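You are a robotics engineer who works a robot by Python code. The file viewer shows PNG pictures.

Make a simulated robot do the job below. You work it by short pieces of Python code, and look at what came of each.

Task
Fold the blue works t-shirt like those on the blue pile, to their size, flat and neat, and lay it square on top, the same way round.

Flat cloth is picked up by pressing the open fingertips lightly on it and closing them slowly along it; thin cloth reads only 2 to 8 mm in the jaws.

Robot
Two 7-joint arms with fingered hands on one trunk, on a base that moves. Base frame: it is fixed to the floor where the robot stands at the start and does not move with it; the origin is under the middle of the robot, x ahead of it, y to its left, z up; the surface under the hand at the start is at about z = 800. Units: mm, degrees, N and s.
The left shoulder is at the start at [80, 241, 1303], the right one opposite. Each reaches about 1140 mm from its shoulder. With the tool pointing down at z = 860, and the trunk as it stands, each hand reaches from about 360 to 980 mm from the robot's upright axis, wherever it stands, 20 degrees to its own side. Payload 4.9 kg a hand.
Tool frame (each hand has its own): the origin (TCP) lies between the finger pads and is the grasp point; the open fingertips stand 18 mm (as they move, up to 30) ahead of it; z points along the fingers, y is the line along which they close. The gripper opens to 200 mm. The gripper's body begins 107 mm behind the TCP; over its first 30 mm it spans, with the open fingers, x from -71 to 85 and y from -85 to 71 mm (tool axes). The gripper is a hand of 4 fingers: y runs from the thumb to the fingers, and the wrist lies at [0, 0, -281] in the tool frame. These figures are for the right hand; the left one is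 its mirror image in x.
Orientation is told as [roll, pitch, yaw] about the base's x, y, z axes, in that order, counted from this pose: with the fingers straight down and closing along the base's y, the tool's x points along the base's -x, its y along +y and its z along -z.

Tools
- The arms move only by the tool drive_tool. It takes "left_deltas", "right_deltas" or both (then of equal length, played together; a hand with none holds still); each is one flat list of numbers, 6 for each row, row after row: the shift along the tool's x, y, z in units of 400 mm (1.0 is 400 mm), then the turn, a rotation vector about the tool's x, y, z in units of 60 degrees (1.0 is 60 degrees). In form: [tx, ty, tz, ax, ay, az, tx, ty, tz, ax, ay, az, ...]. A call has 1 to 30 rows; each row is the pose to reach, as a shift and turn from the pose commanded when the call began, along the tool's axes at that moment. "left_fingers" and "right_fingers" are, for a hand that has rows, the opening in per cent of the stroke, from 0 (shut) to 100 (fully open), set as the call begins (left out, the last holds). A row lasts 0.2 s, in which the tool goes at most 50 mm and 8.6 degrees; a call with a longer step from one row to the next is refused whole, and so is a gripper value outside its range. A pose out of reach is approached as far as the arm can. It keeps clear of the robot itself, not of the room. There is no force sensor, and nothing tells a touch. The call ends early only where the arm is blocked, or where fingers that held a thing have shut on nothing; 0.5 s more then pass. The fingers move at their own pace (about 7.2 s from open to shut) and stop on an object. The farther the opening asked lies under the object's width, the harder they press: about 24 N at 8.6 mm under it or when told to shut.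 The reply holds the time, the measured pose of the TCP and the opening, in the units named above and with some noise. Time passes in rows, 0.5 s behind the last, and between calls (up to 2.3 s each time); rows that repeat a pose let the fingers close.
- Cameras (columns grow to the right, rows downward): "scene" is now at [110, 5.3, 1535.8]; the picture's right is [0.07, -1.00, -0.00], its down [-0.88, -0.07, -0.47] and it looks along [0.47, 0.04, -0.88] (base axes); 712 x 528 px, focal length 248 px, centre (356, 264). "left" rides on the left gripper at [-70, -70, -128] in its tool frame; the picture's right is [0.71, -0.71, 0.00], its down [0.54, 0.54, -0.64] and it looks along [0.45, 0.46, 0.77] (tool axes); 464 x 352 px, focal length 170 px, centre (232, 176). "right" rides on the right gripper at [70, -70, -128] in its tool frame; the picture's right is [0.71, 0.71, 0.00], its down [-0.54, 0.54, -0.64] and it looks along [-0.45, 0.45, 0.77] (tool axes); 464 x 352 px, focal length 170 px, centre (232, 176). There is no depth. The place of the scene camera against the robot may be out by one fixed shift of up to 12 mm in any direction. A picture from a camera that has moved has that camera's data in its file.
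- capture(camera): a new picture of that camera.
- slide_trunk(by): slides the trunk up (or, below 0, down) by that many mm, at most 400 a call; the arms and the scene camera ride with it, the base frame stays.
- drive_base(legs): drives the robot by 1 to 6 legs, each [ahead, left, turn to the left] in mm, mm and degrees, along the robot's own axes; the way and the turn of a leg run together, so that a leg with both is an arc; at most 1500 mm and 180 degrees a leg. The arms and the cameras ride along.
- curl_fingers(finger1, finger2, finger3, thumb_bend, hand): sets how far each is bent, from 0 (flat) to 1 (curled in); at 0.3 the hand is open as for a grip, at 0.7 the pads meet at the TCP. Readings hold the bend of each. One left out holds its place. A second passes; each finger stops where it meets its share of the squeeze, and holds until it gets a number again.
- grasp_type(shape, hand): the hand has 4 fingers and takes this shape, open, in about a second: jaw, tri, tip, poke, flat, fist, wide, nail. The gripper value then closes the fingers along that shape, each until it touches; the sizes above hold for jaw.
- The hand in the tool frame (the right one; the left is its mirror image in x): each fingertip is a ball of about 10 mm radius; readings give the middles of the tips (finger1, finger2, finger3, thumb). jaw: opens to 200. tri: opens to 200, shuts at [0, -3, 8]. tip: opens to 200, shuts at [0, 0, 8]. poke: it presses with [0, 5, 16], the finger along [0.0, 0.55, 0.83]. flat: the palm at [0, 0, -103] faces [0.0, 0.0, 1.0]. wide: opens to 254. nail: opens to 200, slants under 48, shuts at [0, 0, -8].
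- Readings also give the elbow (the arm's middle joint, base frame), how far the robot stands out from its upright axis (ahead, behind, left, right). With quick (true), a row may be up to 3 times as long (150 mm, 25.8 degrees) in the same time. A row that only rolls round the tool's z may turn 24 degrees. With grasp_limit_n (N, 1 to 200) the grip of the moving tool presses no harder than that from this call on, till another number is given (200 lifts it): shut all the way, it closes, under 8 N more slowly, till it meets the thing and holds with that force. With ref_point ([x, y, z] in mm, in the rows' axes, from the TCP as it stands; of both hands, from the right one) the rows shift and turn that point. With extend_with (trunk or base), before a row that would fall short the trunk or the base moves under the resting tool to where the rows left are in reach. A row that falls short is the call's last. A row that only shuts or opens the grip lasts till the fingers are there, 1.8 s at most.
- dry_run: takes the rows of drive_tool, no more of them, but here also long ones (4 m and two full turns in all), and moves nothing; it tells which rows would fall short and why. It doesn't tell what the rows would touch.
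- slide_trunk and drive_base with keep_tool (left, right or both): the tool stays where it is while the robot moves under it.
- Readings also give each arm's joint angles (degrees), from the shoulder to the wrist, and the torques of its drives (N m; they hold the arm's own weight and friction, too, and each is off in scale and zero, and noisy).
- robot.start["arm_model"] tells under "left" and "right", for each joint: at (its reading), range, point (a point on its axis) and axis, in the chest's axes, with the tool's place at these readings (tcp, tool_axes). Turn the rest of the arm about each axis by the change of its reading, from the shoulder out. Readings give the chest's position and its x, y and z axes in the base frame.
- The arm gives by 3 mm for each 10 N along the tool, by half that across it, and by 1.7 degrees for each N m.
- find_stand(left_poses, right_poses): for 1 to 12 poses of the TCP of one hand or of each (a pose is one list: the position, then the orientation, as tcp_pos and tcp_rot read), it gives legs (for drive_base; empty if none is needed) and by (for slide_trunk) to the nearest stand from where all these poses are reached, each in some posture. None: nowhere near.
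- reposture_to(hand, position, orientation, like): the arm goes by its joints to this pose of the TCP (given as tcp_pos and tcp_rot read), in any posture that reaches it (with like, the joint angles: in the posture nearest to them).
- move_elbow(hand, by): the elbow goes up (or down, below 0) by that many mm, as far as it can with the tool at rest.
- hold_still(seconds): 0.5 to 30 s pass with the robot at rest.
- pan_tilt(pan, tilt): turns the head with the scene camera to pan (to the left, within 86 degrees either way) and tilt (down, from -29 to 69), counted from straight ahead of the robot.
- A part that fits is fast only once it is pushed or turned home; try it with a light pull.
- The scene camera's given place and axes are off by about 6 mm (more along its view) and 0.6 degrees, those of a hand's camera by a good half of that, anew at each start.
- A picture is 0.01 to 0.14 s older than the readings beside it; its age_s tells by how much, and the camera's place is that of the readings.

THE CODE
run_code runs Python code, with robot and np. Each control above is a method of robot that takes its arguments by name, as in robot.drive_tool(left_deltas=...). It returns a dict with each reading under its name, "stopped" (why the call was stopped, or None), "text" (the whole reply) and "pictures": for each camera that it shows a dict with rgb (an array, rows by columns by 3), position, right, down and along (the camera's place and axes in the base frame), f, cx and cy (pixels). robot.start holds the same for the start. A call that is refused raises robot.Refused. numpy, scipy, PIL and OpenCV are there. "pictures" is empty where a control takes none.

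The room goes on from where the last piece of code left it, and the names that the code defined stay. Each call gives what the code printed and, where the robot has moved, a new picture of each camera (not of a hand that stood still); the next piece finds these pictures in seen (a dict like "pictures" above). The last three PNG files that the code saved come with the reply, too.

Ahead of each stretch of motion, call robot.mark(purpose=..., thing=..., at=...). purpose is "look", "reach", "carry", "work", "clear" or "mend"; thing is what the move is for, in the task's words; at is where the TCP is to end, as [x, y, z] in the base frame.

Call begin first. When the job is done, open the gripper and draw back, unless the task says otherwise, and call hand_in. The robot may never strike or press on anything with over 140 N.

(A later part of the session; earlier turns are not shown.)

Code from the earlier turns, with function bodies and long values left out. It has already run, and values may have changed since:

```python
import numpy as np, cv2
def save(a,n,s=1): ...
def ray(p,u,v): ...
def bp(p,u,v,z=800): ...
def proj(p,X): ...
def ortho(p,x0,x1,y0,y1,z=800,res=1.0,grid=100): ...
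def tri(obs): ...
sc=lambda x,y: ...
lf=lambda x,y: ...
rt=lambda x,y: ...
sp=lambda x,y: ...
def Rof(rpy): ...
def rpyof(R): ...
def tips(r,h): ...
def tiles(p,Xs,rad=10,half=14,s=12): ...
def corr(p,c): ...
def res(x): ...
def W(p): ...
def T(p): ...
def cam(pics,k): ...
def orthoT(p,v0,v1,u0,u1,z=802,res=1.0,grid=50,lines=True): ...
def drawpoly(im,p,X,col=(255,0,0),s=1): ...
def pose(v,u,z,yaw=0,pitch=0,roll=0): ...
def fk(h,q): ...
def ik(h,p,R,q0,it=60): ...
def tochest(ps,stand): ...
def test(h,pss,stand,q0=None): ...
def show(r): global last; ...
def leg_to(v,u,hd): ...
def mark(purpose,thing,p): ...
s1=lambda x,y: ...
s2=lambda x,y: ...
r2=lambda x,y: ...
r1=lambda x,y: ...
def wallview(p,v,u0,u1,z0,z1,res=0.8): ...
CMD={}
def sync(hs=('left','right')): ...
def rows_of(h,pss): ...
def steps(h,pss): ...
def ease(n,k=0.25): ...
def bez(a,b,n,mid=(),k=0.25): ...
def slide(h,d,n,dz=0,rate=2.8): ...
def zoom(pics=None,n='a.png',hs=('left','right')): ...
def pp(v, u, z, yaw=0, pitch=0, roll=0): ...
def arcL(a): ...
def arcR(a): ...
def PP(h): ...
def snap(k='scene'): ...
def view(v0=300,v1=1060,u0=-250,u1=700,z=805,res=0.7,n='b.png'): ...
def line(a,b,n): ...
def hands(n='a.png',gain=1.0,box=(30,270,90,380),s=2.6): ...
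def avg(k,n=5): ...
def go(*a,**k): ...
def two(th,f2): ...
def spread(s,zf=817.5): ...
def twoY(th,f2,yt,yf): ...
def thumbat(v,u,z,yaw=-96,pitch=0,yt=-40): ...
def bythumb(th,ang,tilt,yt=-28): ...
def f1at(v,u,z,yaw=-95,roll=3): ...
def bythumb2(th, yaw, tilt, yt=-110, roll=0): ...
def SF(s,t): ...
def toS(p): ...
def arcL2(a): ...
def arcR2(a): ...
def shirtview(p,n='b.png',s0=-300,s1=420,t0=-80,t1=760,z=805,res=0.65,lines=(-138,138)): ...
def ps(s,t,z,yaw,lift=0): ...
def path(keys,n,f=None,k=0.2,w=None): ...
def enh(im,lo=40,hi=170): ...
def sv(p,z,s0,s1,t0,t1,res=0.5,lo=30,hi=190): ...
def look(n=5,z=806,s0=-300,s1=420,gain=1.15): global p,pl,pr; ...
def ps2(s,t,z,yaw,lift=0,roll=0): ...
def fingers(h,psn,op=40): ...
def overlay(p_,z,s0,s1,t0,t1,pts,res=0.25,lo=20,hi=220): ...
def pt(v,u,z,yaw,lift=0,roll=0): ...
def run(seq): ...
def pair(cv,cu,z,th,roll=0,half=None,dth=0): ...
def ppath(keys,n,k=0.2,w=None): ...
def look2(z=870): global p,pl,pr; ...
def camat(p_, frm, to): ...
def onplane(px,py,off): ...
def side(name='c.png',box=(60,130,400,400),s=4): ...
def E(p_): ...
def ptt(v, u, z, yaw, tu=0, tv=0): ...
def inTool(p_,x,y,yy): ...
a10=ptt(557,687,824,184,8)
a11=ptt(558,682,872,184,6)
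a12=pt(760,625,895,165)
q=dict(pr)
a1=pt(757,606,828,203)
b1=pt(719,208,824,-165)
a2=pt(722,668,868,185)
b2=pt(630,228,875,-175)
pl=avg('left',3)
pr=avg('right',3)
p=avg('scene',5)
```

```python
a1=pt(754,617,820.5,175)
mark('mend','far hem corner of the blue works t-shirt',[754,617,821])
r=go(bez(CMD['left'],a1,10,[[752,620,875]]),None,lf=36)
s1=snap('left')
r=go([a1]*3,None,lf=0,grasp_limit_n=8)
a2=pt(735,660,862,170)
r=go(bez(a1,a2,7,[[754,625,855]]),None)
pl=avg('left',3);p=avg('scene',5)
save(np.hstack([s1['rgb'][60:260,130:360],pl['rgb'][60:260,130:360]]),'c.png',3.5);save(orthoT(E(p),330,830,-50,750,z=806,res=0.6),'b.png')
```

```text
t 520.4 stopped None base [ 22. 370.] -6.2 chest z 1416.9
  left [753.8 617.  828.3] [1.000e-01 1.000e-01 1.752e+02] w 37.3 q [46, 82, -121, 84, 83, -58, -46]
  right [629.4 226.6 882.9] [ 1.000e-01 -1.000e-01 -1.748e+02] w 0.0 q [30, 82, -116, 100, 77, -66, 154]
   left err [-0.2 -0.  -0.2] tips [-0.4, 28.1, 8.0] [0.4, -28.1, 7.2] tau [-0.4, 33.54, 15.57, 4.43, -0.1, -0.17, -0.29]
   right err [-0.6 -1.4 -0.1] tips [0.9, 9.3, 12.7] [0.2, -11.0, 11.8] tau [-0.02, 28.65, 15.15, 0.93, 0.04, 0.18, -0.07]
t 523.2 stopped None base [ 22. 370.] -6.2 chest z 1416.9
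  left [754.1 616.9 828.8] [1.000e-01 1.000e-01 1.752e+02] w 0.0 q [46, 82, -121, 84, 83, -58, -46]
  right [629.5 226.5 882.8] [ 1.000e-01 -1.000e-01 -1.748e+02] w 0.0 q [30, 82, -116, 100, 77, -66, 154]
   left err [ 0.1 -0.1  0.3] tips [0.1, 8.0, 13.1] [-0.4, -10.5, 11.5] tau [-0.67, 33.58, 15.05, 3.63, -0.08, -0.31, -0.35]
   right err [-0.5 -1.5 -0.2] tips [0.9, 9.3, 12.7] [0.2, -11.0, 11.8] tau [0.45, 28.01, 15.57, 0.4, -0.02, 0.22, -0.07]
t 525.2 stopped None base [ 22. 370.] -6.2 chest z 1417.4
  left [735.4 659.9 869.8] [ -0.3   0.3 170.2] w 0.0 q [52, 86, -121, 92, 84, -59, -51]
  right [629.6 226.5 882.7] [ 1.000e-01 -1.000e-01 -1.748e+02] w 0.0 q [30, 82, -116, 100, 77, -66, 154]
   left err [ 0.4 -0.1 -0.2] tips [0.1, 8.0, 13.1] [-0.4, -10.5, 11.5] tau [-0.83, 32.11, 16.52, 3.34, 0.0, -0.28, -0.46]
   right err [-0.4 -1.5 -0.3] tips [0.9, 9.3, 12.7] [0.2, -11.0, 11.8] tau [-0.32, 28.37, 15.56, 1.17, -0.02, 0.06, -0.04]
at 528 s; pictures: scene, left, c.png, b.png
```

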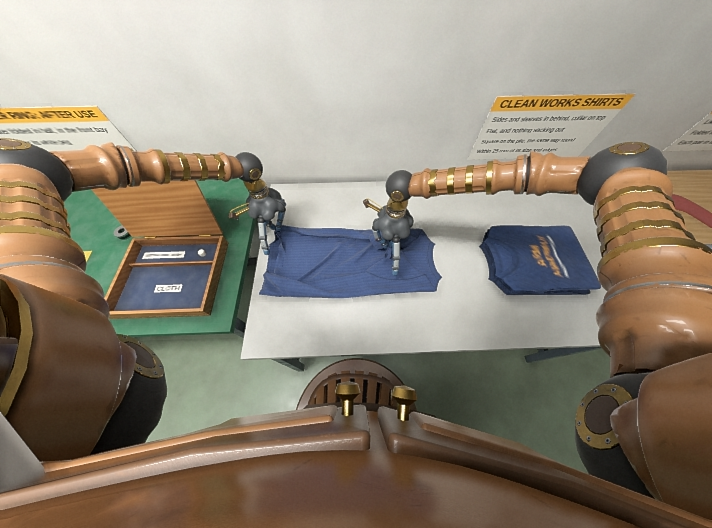

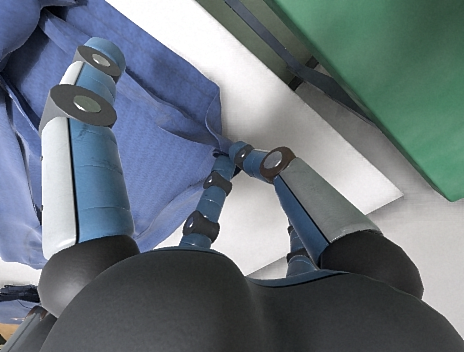

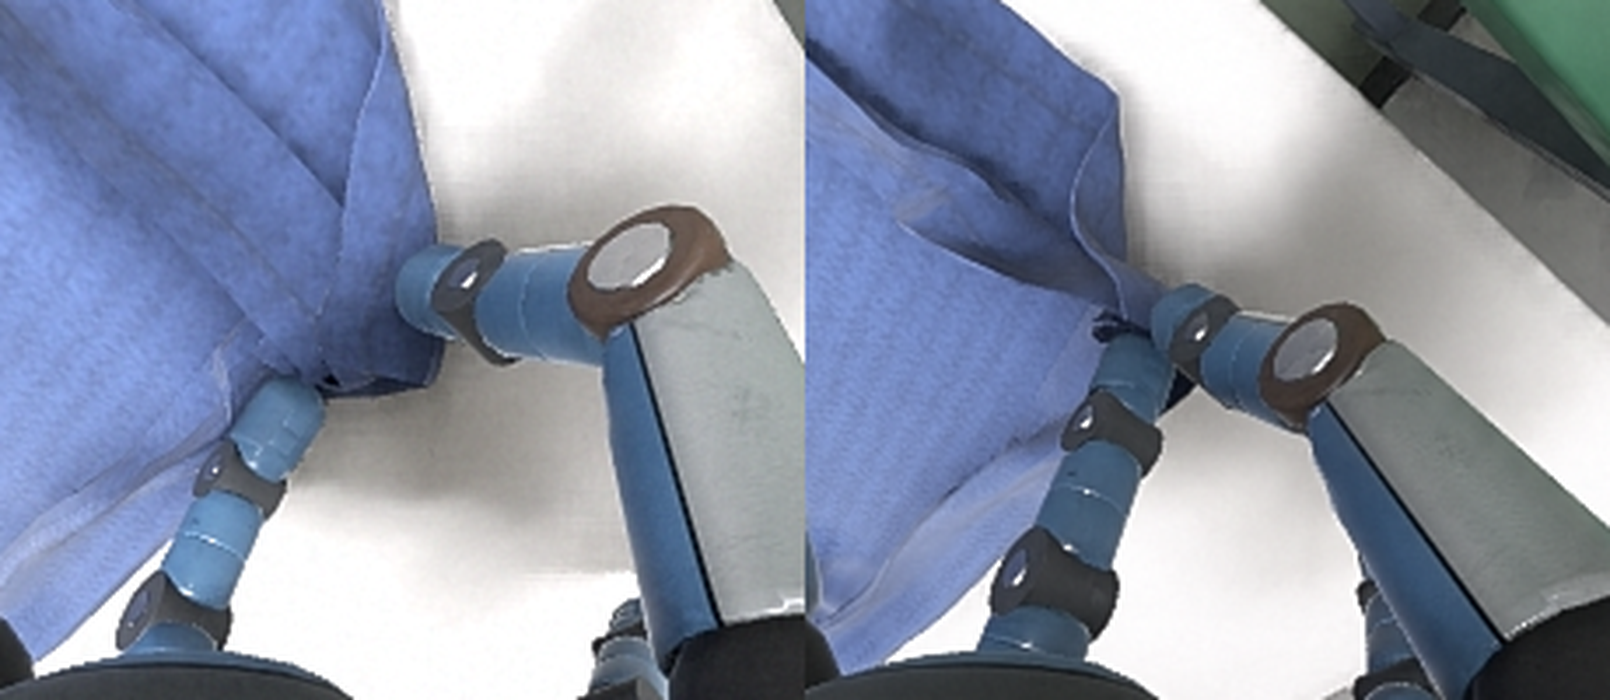

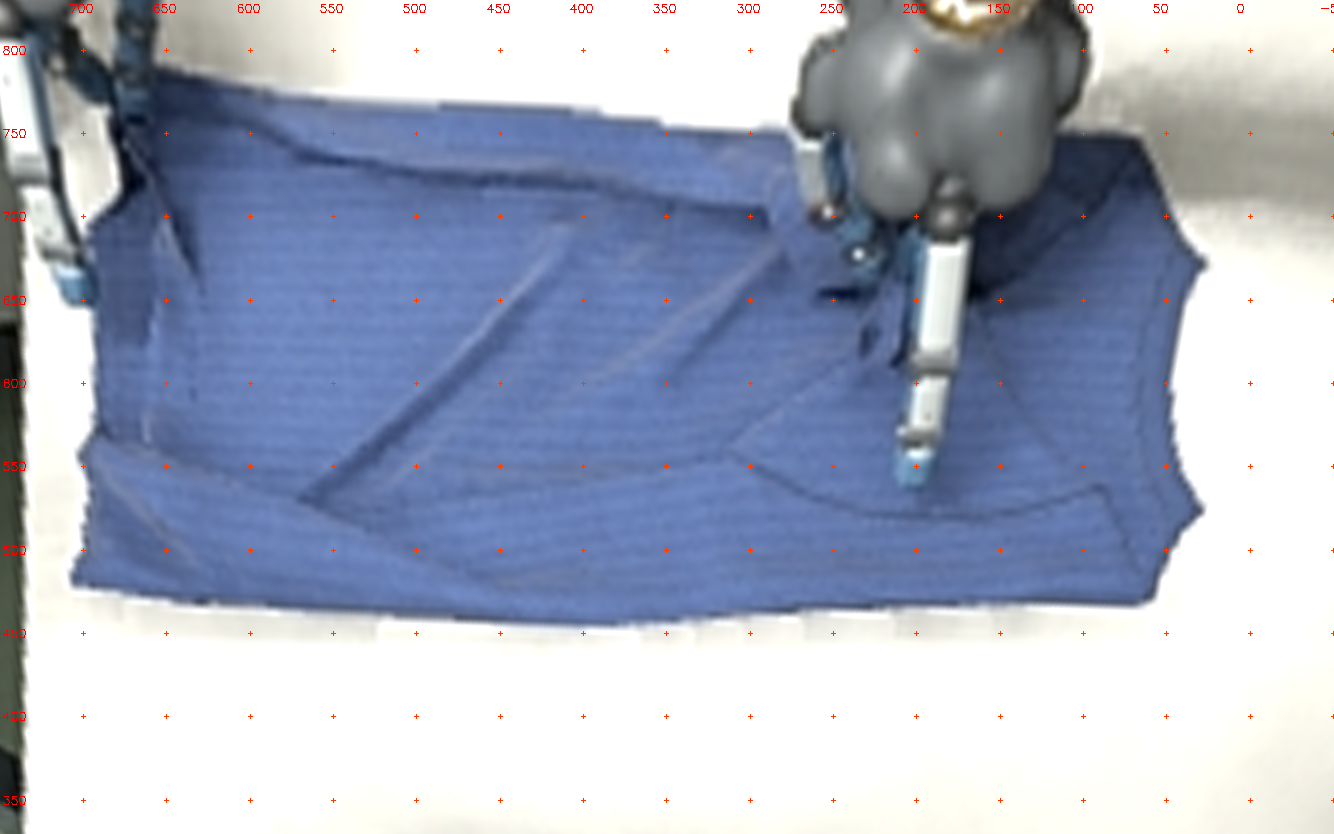

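```python
a3=ptt(772,688,848,172,6);a4=ptt(690,690,842,172,8);b3=pt(562,250,852,-186)
mark('work','far flap of the blue works t-shirt',[683,690,824])
L=bez(CMD['left'],a3,6)+bez(a3,a4,11,[[755,690,872],[715,690,868]])
Rr=bez(CMD['right'],b3,17,[[590,242,875]])
r=go(L,Rr)
pl=avg('left',3);pr=avg('right',3);p=avg('scene',5)
save(np.hstack([pl['rgb'],pr['rgb']]),'c.png',2);save(orthoT(E(p),330,830,-50,750,z=806,res=0.6),'b.png')
```

```text
t 532.2 stopped None base [ 22. 370.] -6.2 chest z 1415.4
  left [690.6 688.9 849.8] [ -7.7  -0.8 171.8] w 0.0 q [52, 88, -126, 98, 76, -61, -40]
  right [562.  249.6 859.8] [-1.00e-01  2.00e-01  1.74e+02] w 0.0 q [34, 74, -114, 109, 66, -73, 172]
   left err [ 0.6 -0.  -0.1] tips [0.1, 8.0, 13.1] [-0.4, -10.5, 11.5] tau [-0.83, 32.11, 15.11, 4.18, -0.08, -0.73, -0.38]
   right err [ 0.  -0.4 -0.2] tips [0.7, 9.0, 12.8] [0.2, -11.0, 11.8] tau [0.25, 25.38, 15.04, 3.01, -0.07, 0.05, 0.07]
at 532 s; pictures: scene, right, left, c.png, b.png
```

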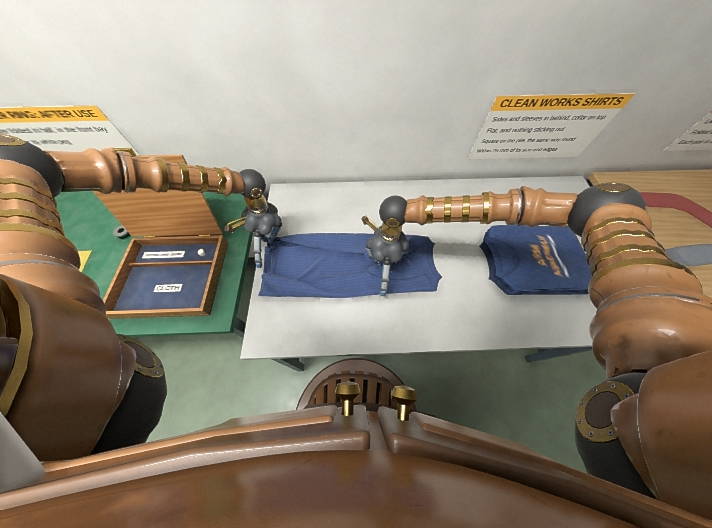

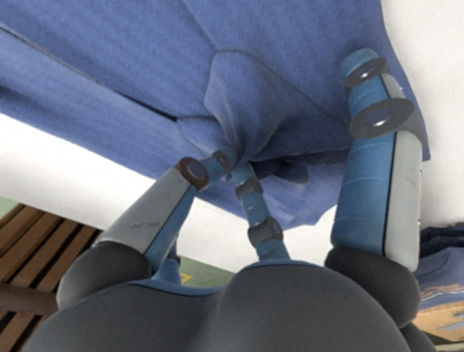

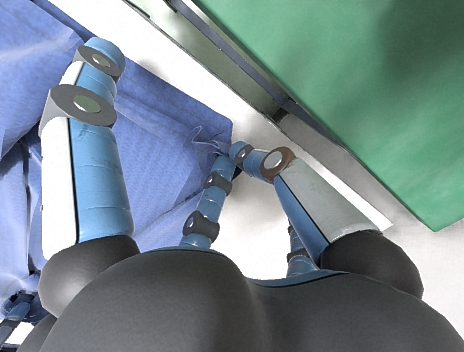

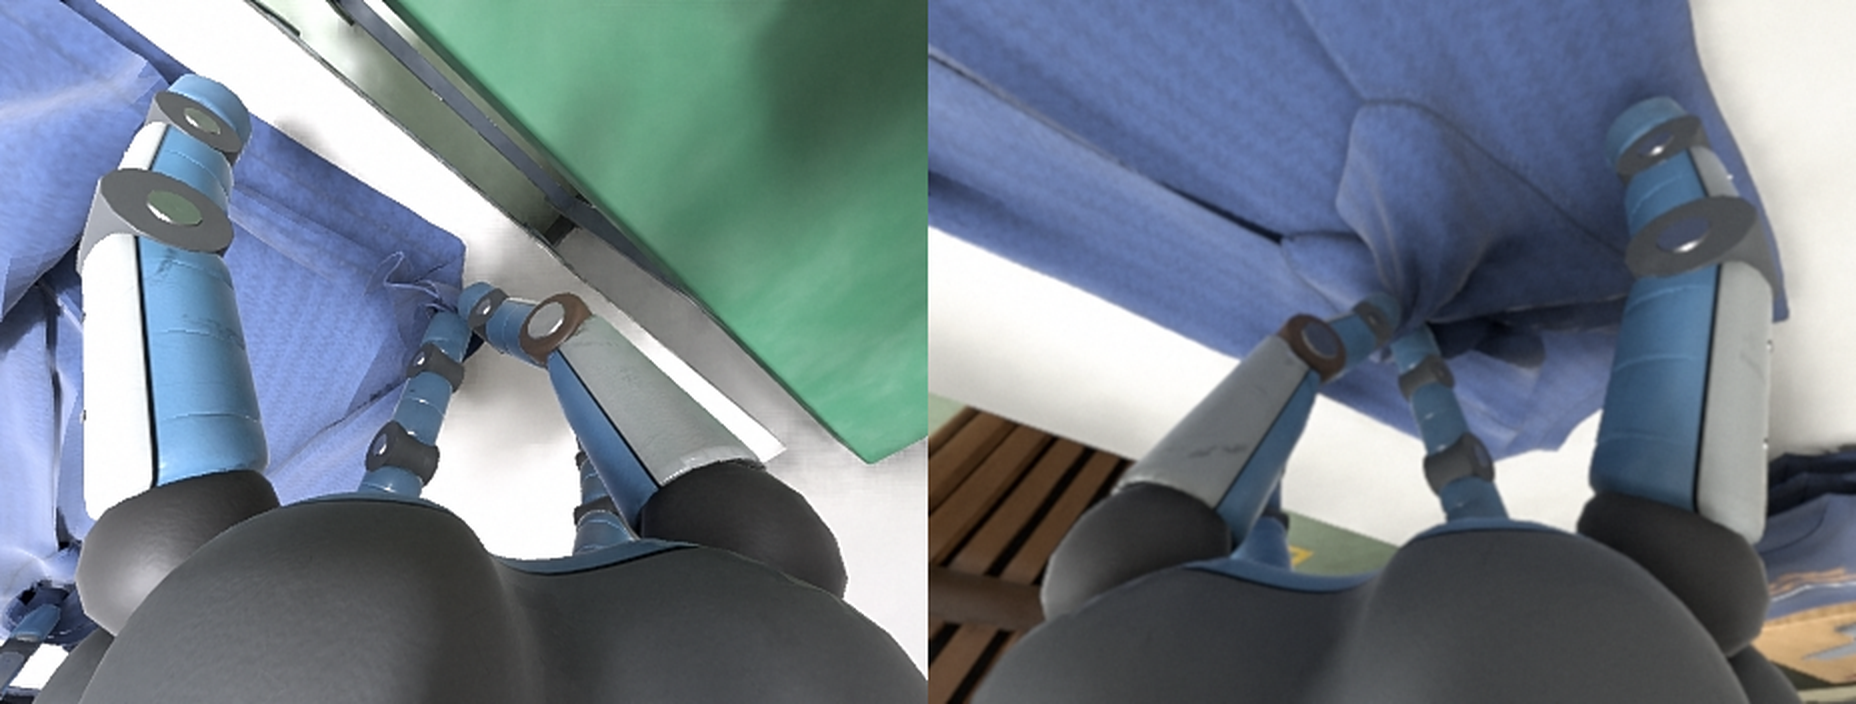

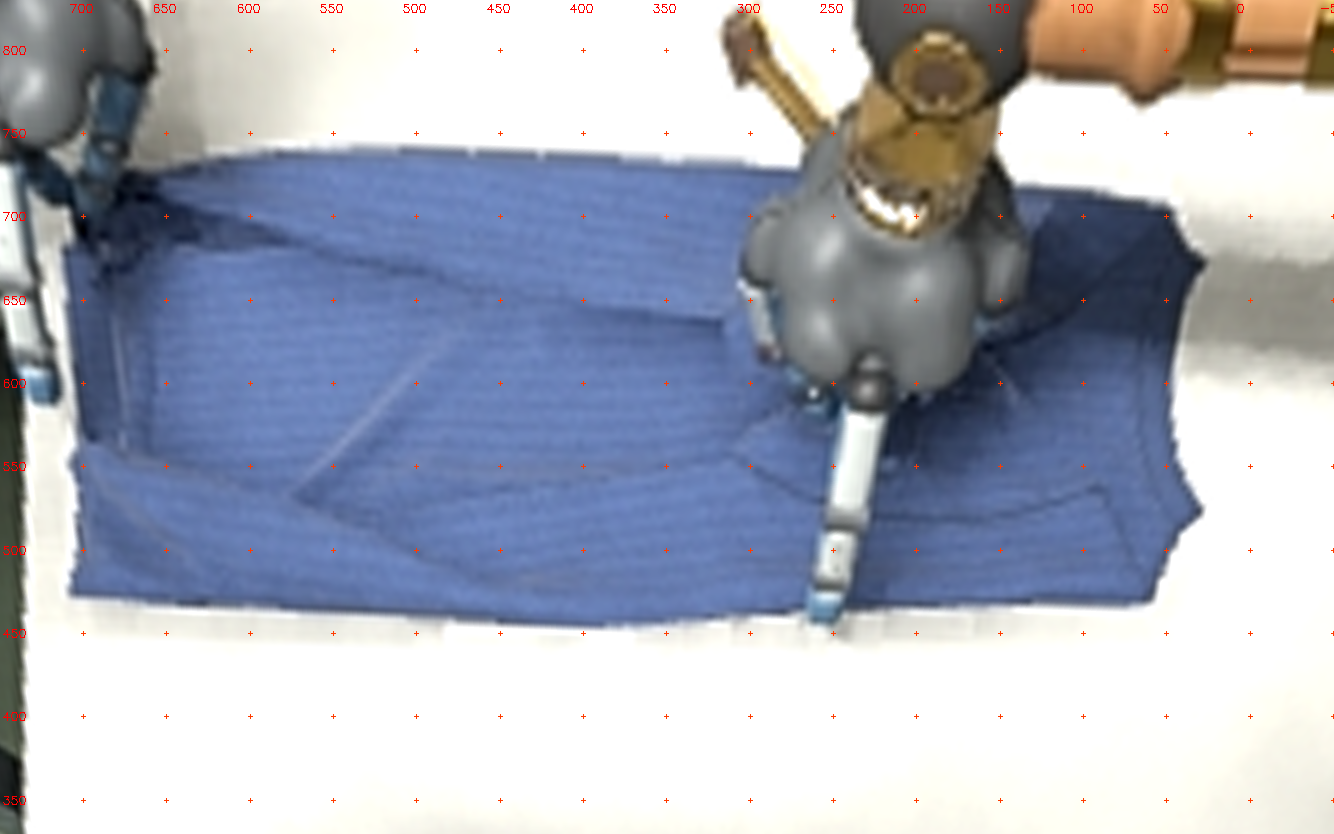

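```python
b4=pt(545,229,832,-178)
r=go(None,bez(CMD['right'],b4,6,[[556,232,850]]))
pl=avg('left',6);pr=avg('right',3);p=avg('scene',5)
save(enh(pl['rgb'][90:260,130:300],30,180),'a.png',7);save(enh(pr['rgb'][0:260,60:464],20,170),'c.png',3.4);save(orthoT(E(p),330,830,-50,750,z=806,res=0.6),'b.png')
```

```text
t 533.9 stopped None base [ 22. 370.] -6.2 chest z 1417.1
  left [690.6 688.7 849.8] [ -7.7  -0.8 171.8] w 0.0 q [52, 88, -126, 98, 76, -60, -40]
  right [545.1 227.6 839.7] [ 0.000e+00 -1.000e-01 -1.782e+02] w 0.0 q [38, 71, -116, 110, 62, -74, 163]
   left err [ 0.6 -0.2 -0.1] tips [0.1, 8.0, 13.1] [-0.4, -10.5, 11.5] tau [-0.9, 32.0, 14.24, 4.77, -0.28, -0.68, -0.36]
   right err [ 0.1 -1.4 -0.3] tips [0.7, 9.3, 12.8] [0.2, -11.0, 11.8] tau [0.27, 23.3, 14.23, 3.17, 0.17, -0.1, -0.04]
at 534 s; pictures: scene, right, a.png, c.png, b.png
```

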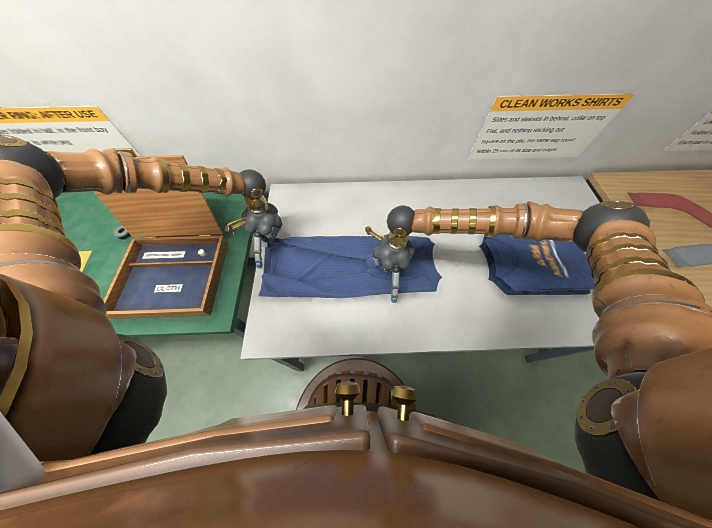

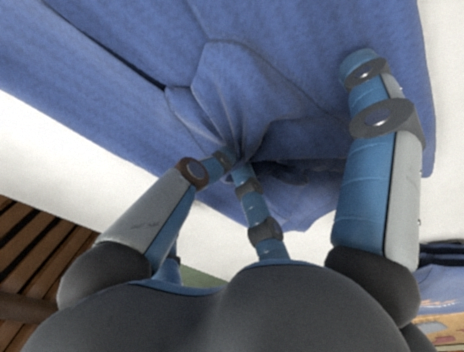

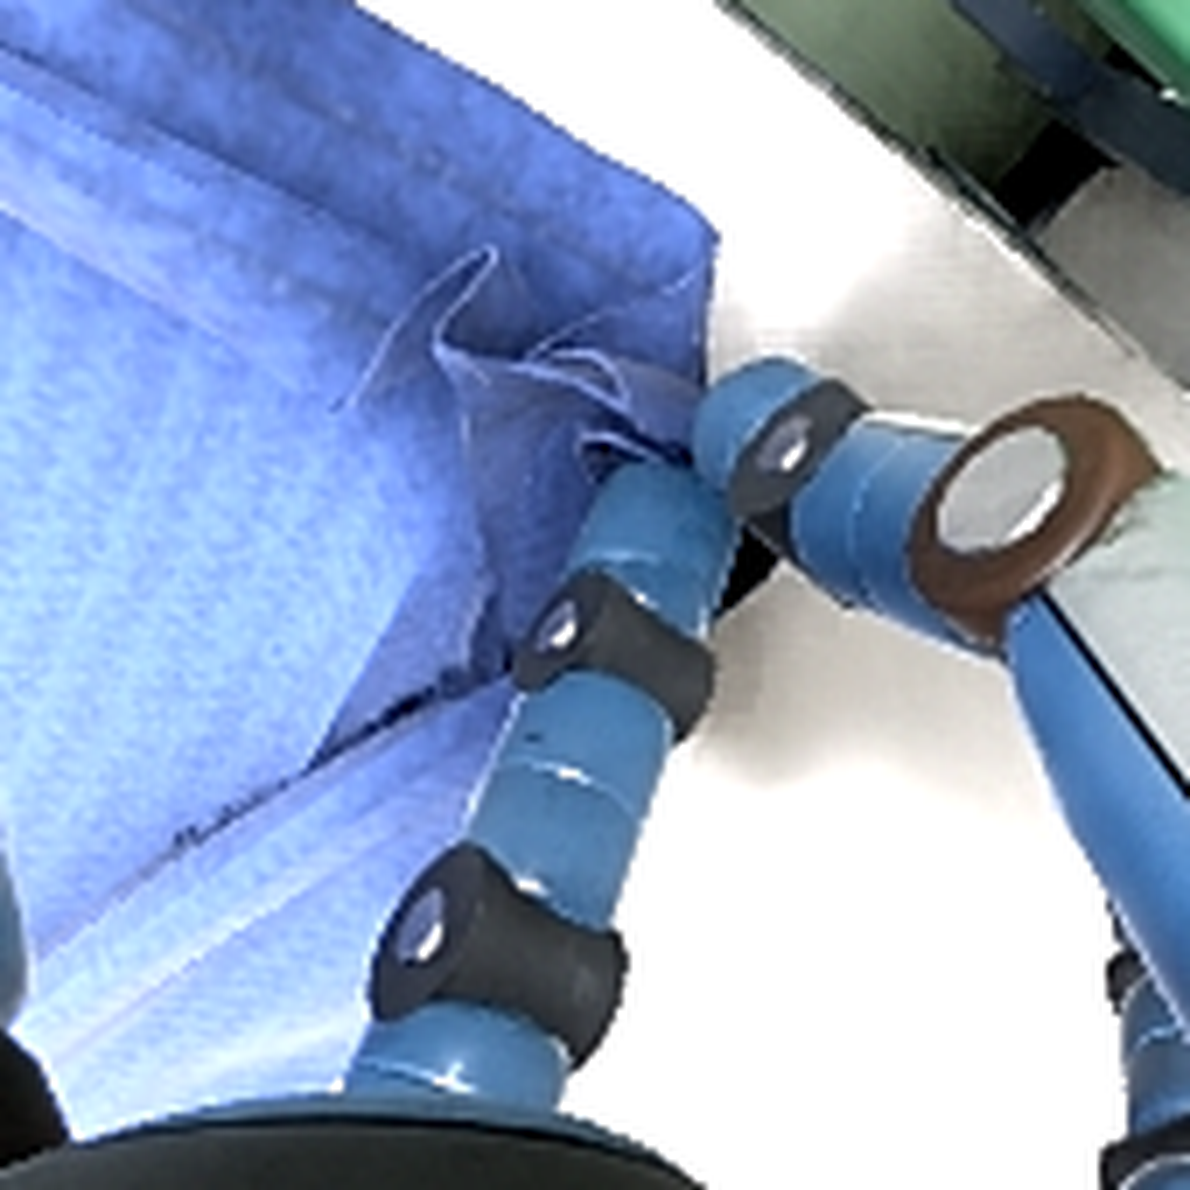

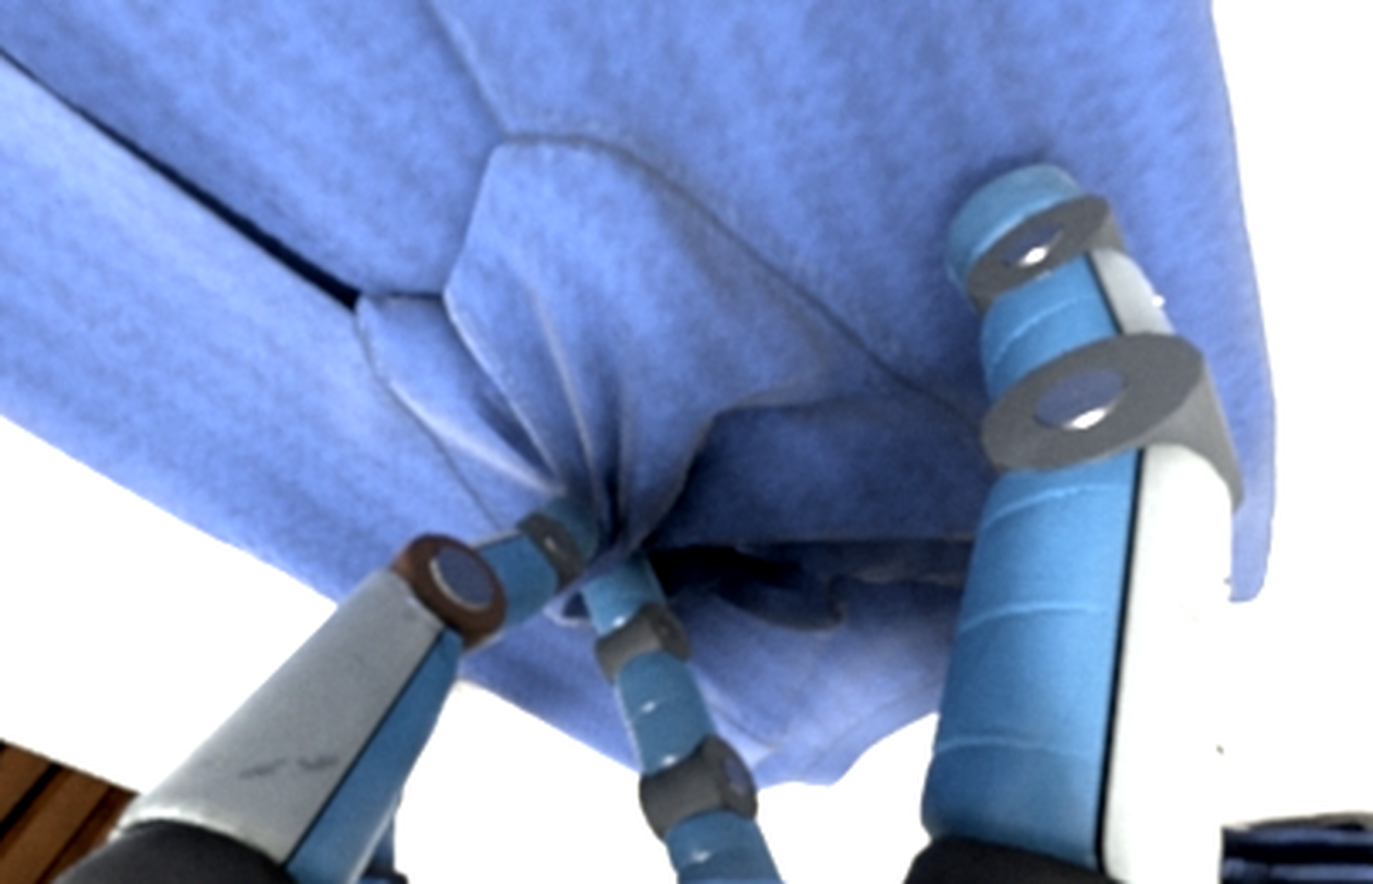

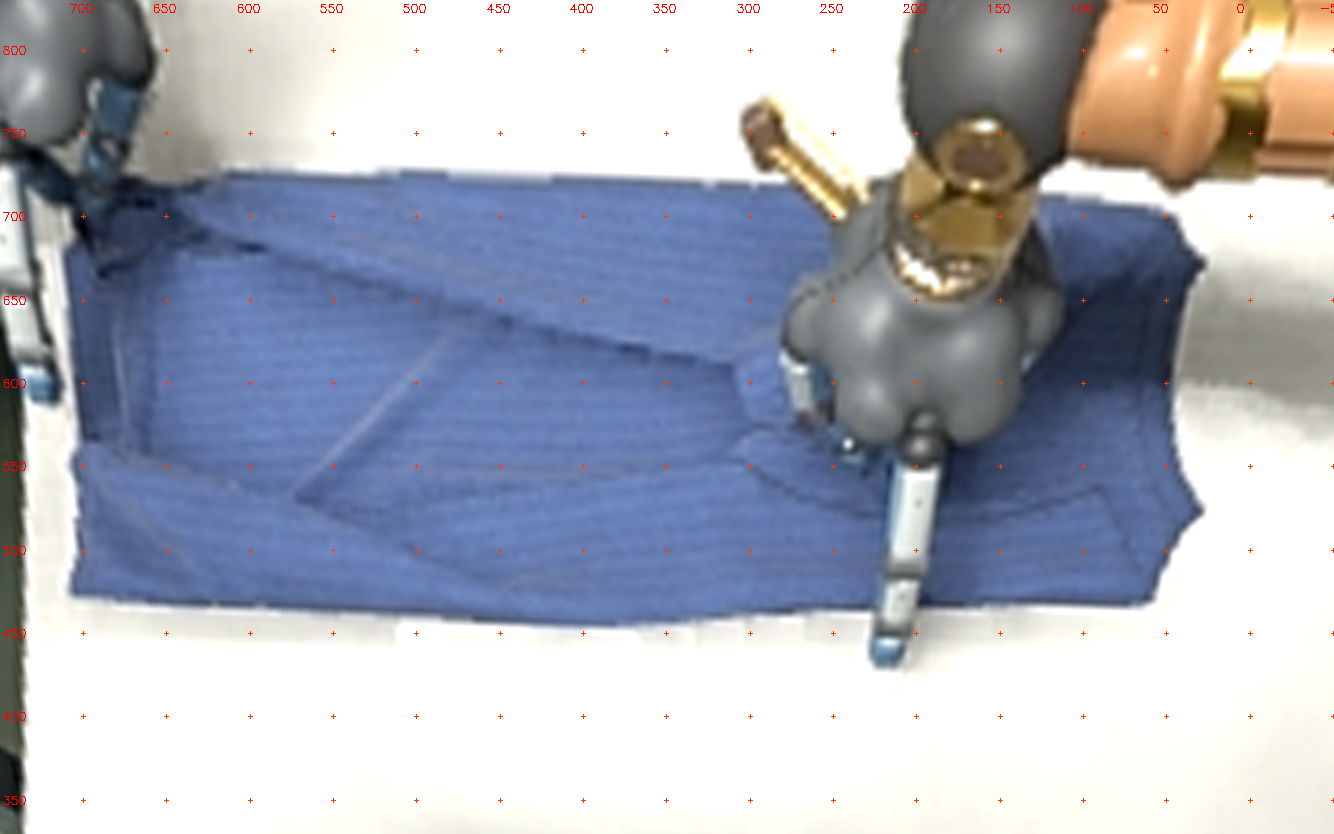

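```python
a5=ptt(782,684,824,176,5);a6=pt(785,668,880,176)
mark('mend','far hem corner of the blue works t-shirt',[782,684,824])
r=go(bez(CMD['left'],a5,10,[[720,688,872],[775,686,860]]),None)
r=go([a5]*7+bez(a5,a6,5),None,lf=38)
pl=avg('left',6);p=avg('scene',5)
q=dict(pl);q['rgb']=enh(pl['rgb'],30,190);save(q['rgb'][60:260,110:330],'a.png',6);save(orthoT(E(p),330,880,-50,750,z=806,res=0.6),'b.png');save(orthoT(q,620,880,500,740,z=808,res=0.3),'c.png')
```

```text
t 536.6 stopped None base [ 22. 370.] -6.2 chest z 1415.6
  left [782.5 682.6 831.6] [-5.000e+00 -1.000e-01  1.758e+02] w 0.0 q [46, 83, -122, 78, 84, -60, -50]
  right [545.3 227.6 839.8] [ 0.000e+00 -1.000e-01 -1.782e+02] w 0.0 q [38, 71, -116, 110, 62, -74, 163]
   left err [ 0.5 -0.7 -0.4] tips [0.1, 8.0, 13.1] [-0.4, -10.5, 11.5] tau [0.31, 35.85, 14.31, 1.81, -0.53, -0.4, -0.4]
   right err [ 0.3 -1.4 -0.2] tips [0.7, 9.3, 12.8] [0.2, -11.0, 11.8] tau [1.16, 23.68, 14.15, 3.65, 0.25, -0.2, -0.07]
t 540.2 stopped None base [ 22. 370.] -6.2 chest z 1416.7
  left [784.9 667.9 888.4] [-1.000e-01  1.000e-01  1.758e+02] w 36.9 q [49, 86, -118, 83, 89, -61, -53]
  right [545.3 227.5 839.9] [ 1.000e-01 -2.000e-01 -1.782e+02] w 0.0 q [38, 71, -116, 110, 62, -74, 163]
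   left err [-0.1 -0.1  0.4] tips [0.1, 28.8, 7.4] [-1.0, -28.7, 8.4] tau [-0.8, 34.68, 15.25, 2.8, 0.04, -0.26, -0.34]
   right err [ 0.3 -1.5 -0.1] tips [0.7, 9.3, 12.8] [0.2, -11.0, 11.8] tau [0.69, 23.47, 14.37, 3.85, -0.07, 0.12, -0.1]
at 540 s; pictures: scene, left, a.png, b.png, c.png
```

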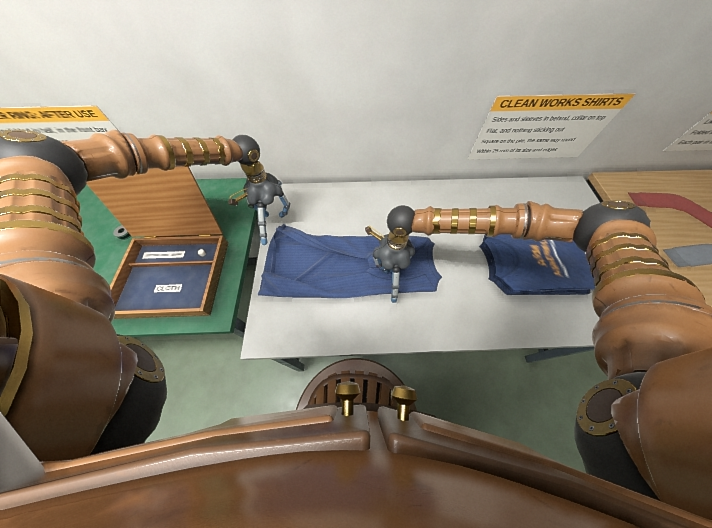

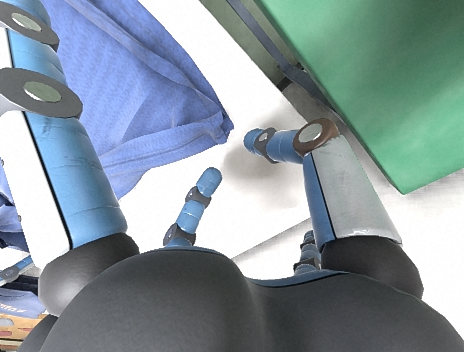

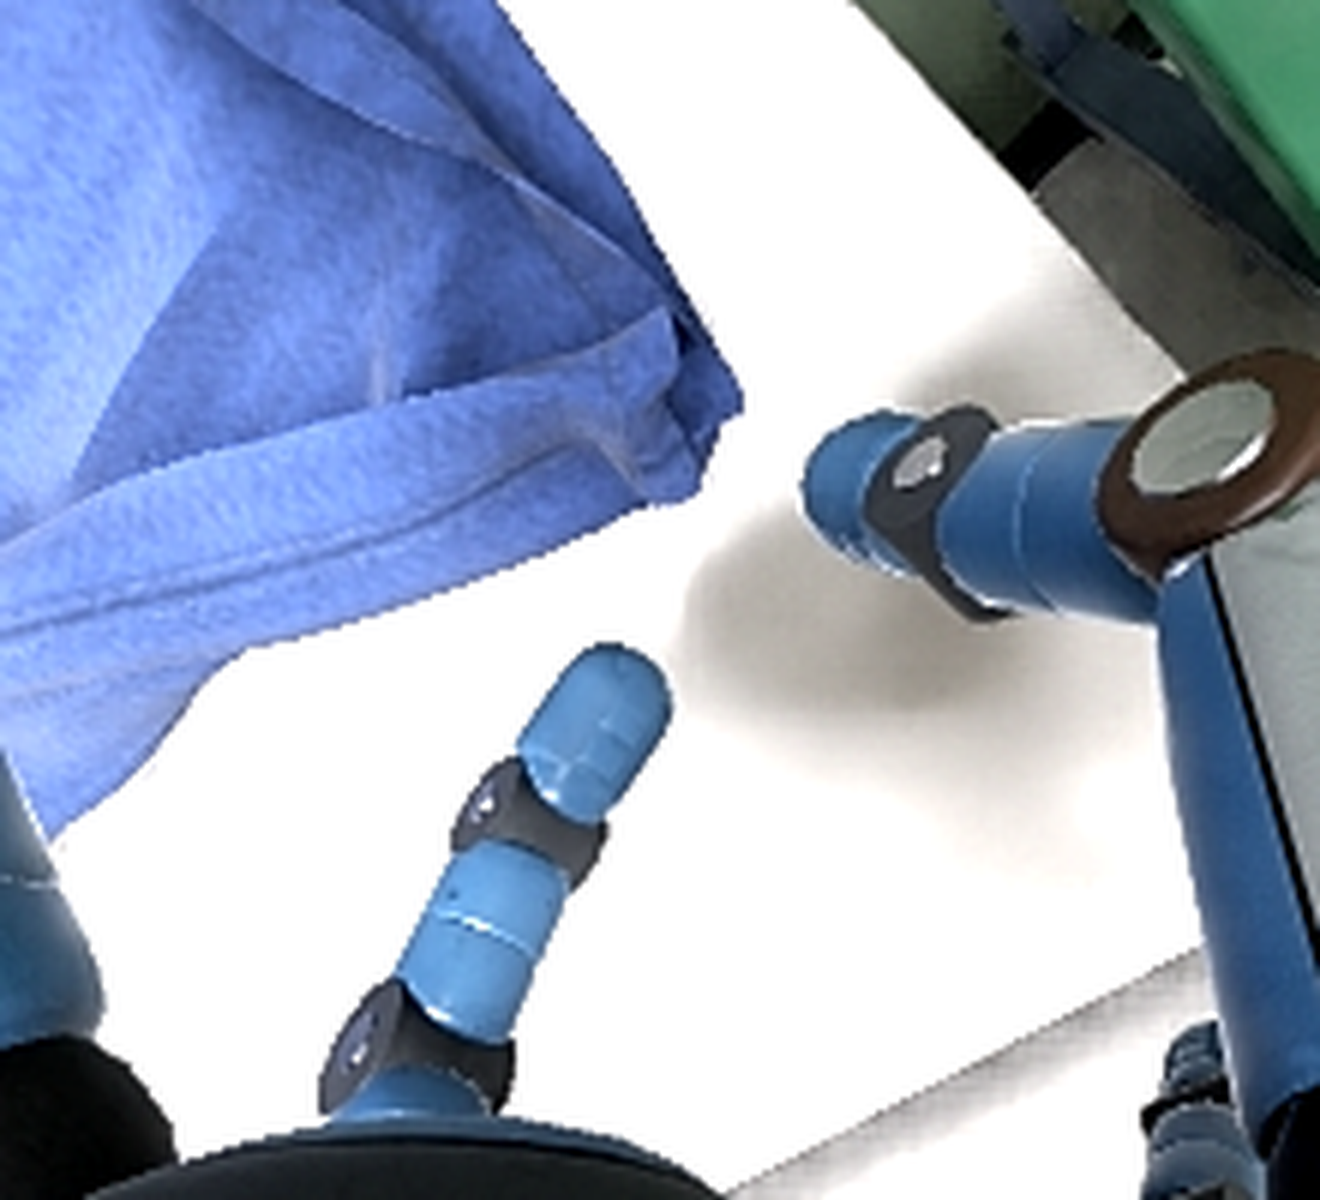

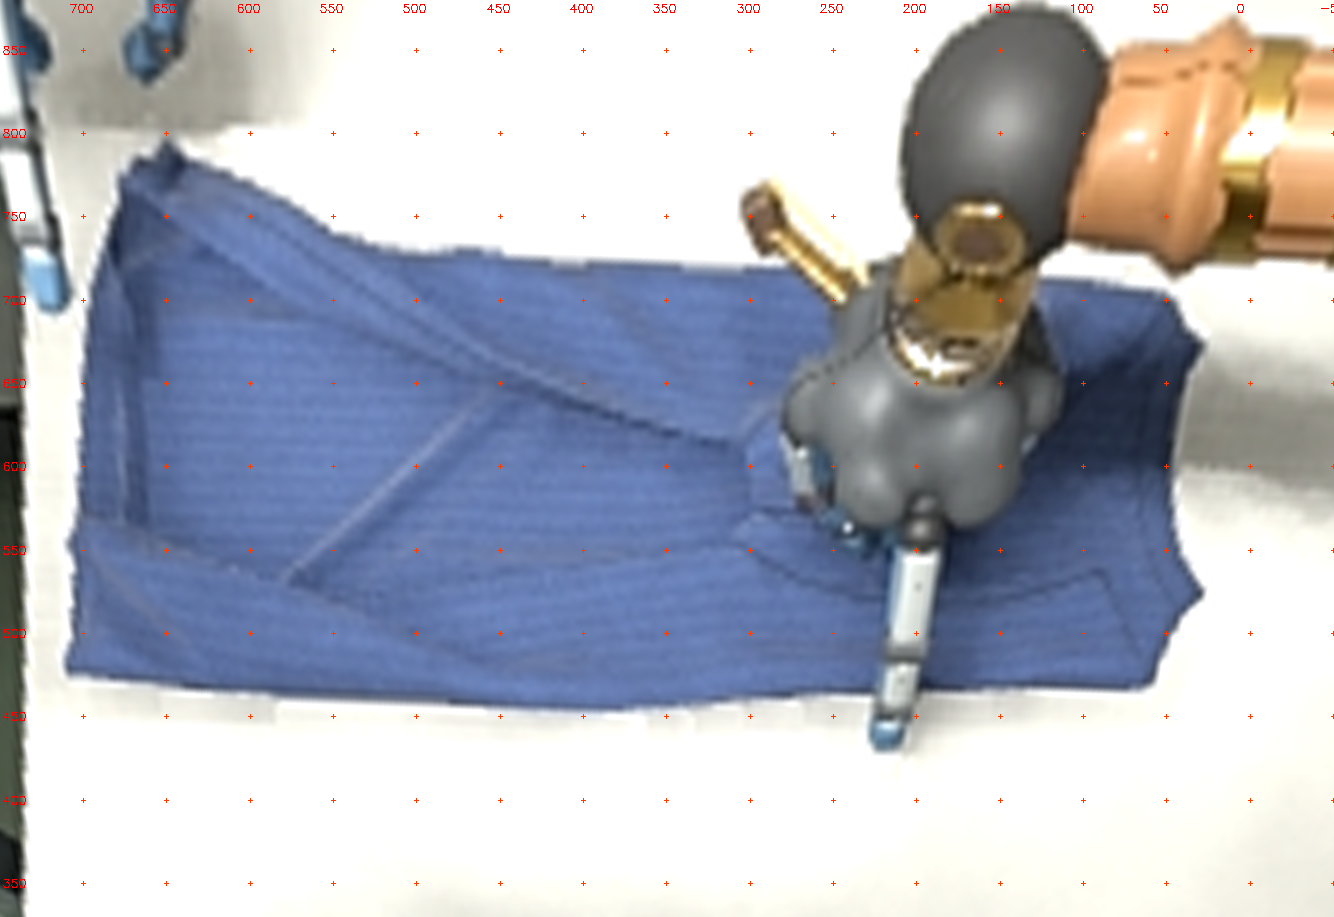

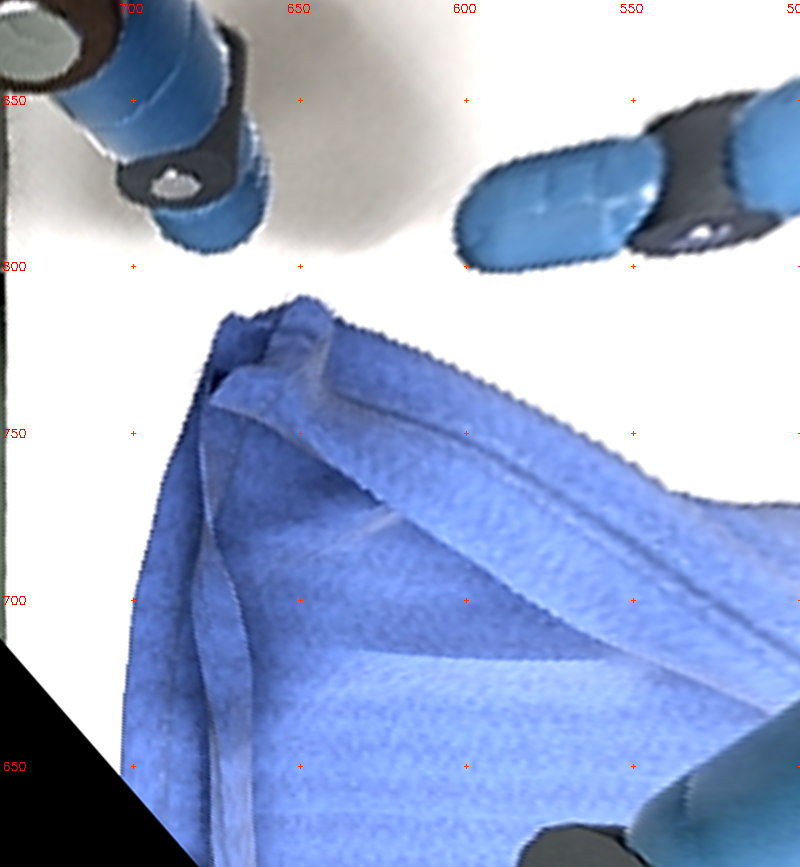

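```python
a7=pt(755,648,818.5,157)
mark('reach','far hem corner of the blue works t-shirt',[755,648,819])
r=go(bez(CMD['left'],a7,8,[[757,650,860]]),None,lf=30)
r=go([a7]*3,None,lf=0,grasp_limit_n=8)
a8=ptt(665,682,850,168,5)
mark('work','far flap of the blue works t-shirt',[635,684,824])
r=go(bez(a7,a8,11,[[752,660,868],[700,678,872]]),None)
pl=avg('left',4);p=avg('scene',5)
q=dict(pl);q['rgb']=enh(pl['rgb'],30,190);save(q['rgb'][40:280,90:350],'a.png',5);save(orthoT(E(p),330,830,-50,750,z=806,res=0.6),'b.png')
```

```text
t 542.3 stopped None base [ 22. 370.] -6.2 chest z 1416.1
  left [755.1 648.1 826.6] [ 0.000e+00 -1.000e-01  1.568e+02] w 28.9 q [48, 82, -122, 84, 85, -58, -67]
  right [545.1 227.6 839.9] [ 1.000e-01 -1.000e-01 -1.782e+02] w 0.0 q [38, 71, -116, 110, 62, -74, 163]
   left err [0.1 0.1 0.1] tips [0.1, 23.7, 8.1] [0.0, -24.0, 7.8] tau [-0.58, 33.66, 15.31, 3.65, -0.17, -0.32, -0.41]
   right err [ 0.1 -1.4 -0.1] tips [0.7, 9.3, 12.8] [0.2, -11.0, 11.8] tau [0.56, 23.25, 14.05, 4.17, 0.02, 0.12, -0.06]
t 544.8 stopped None base [ 22. 370.] -6.2 chest z 1416.0
  left [755.2 647.8 826.7] [ 0.00e+00 -1.00e-01  1.57e+02] w 0.0 q [48, 82, -122, 84, 85, -58, -67]
  right [545.2 227.5 839.8] [ 1.000e-01 -2.000e-01 -1.782e+02] w 0.0 q [38, 71, -116, 110, 62, -74, 163]
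   left err [ 0.2 -0.2  0.2] tips [0.1, 6.3, 11.3] [0.6, -8.9, 10.5] tau [-0.2, 33.93, 15.07, 3.84, -0.02, -0.34, -0.41]
   right err [ 0.2 -1.5 -0.2] tips [0.7, 9.3, 12.8] [0.2, -11.0, 11.8] tau [0.88, 23.4, 14.55, 4.5, 0.06, 0.17, 0.0]
t 547.5 stopped None base [ 22. 370.] -6.2 chest z 1416.8
  left [665.3 681.  857.4] [ -4.7  -0.7 167.8] w 0.0 q [56, 88, -126, 103, 76, -59, -43]
  right [545.2 227.7 839.8] [ 1.000e-01 -2.000e-01 -1.782e+02] w 0.0 q [38, 71, -116, 110, 62, -74, 163]
   left err [ 0.3 -0.3 -0.6] tips [0.1, 7.7, 8.5] [0.2, -6.6, 6.9] tau [-1.51, 30.81, 14.77, 5.07, 0.06, -0.51, -0.44]
   right err [ 0.2 -1.3 -0.2] tips [0.7, 9.3, 12.8] [0.2, -11.0, 11.8] tau [0.71, 23.64, 13.95, 3.87, 0.02, 0.05, -0.03]
at 547 s; pictures: scene, left, a.png, b.png
```

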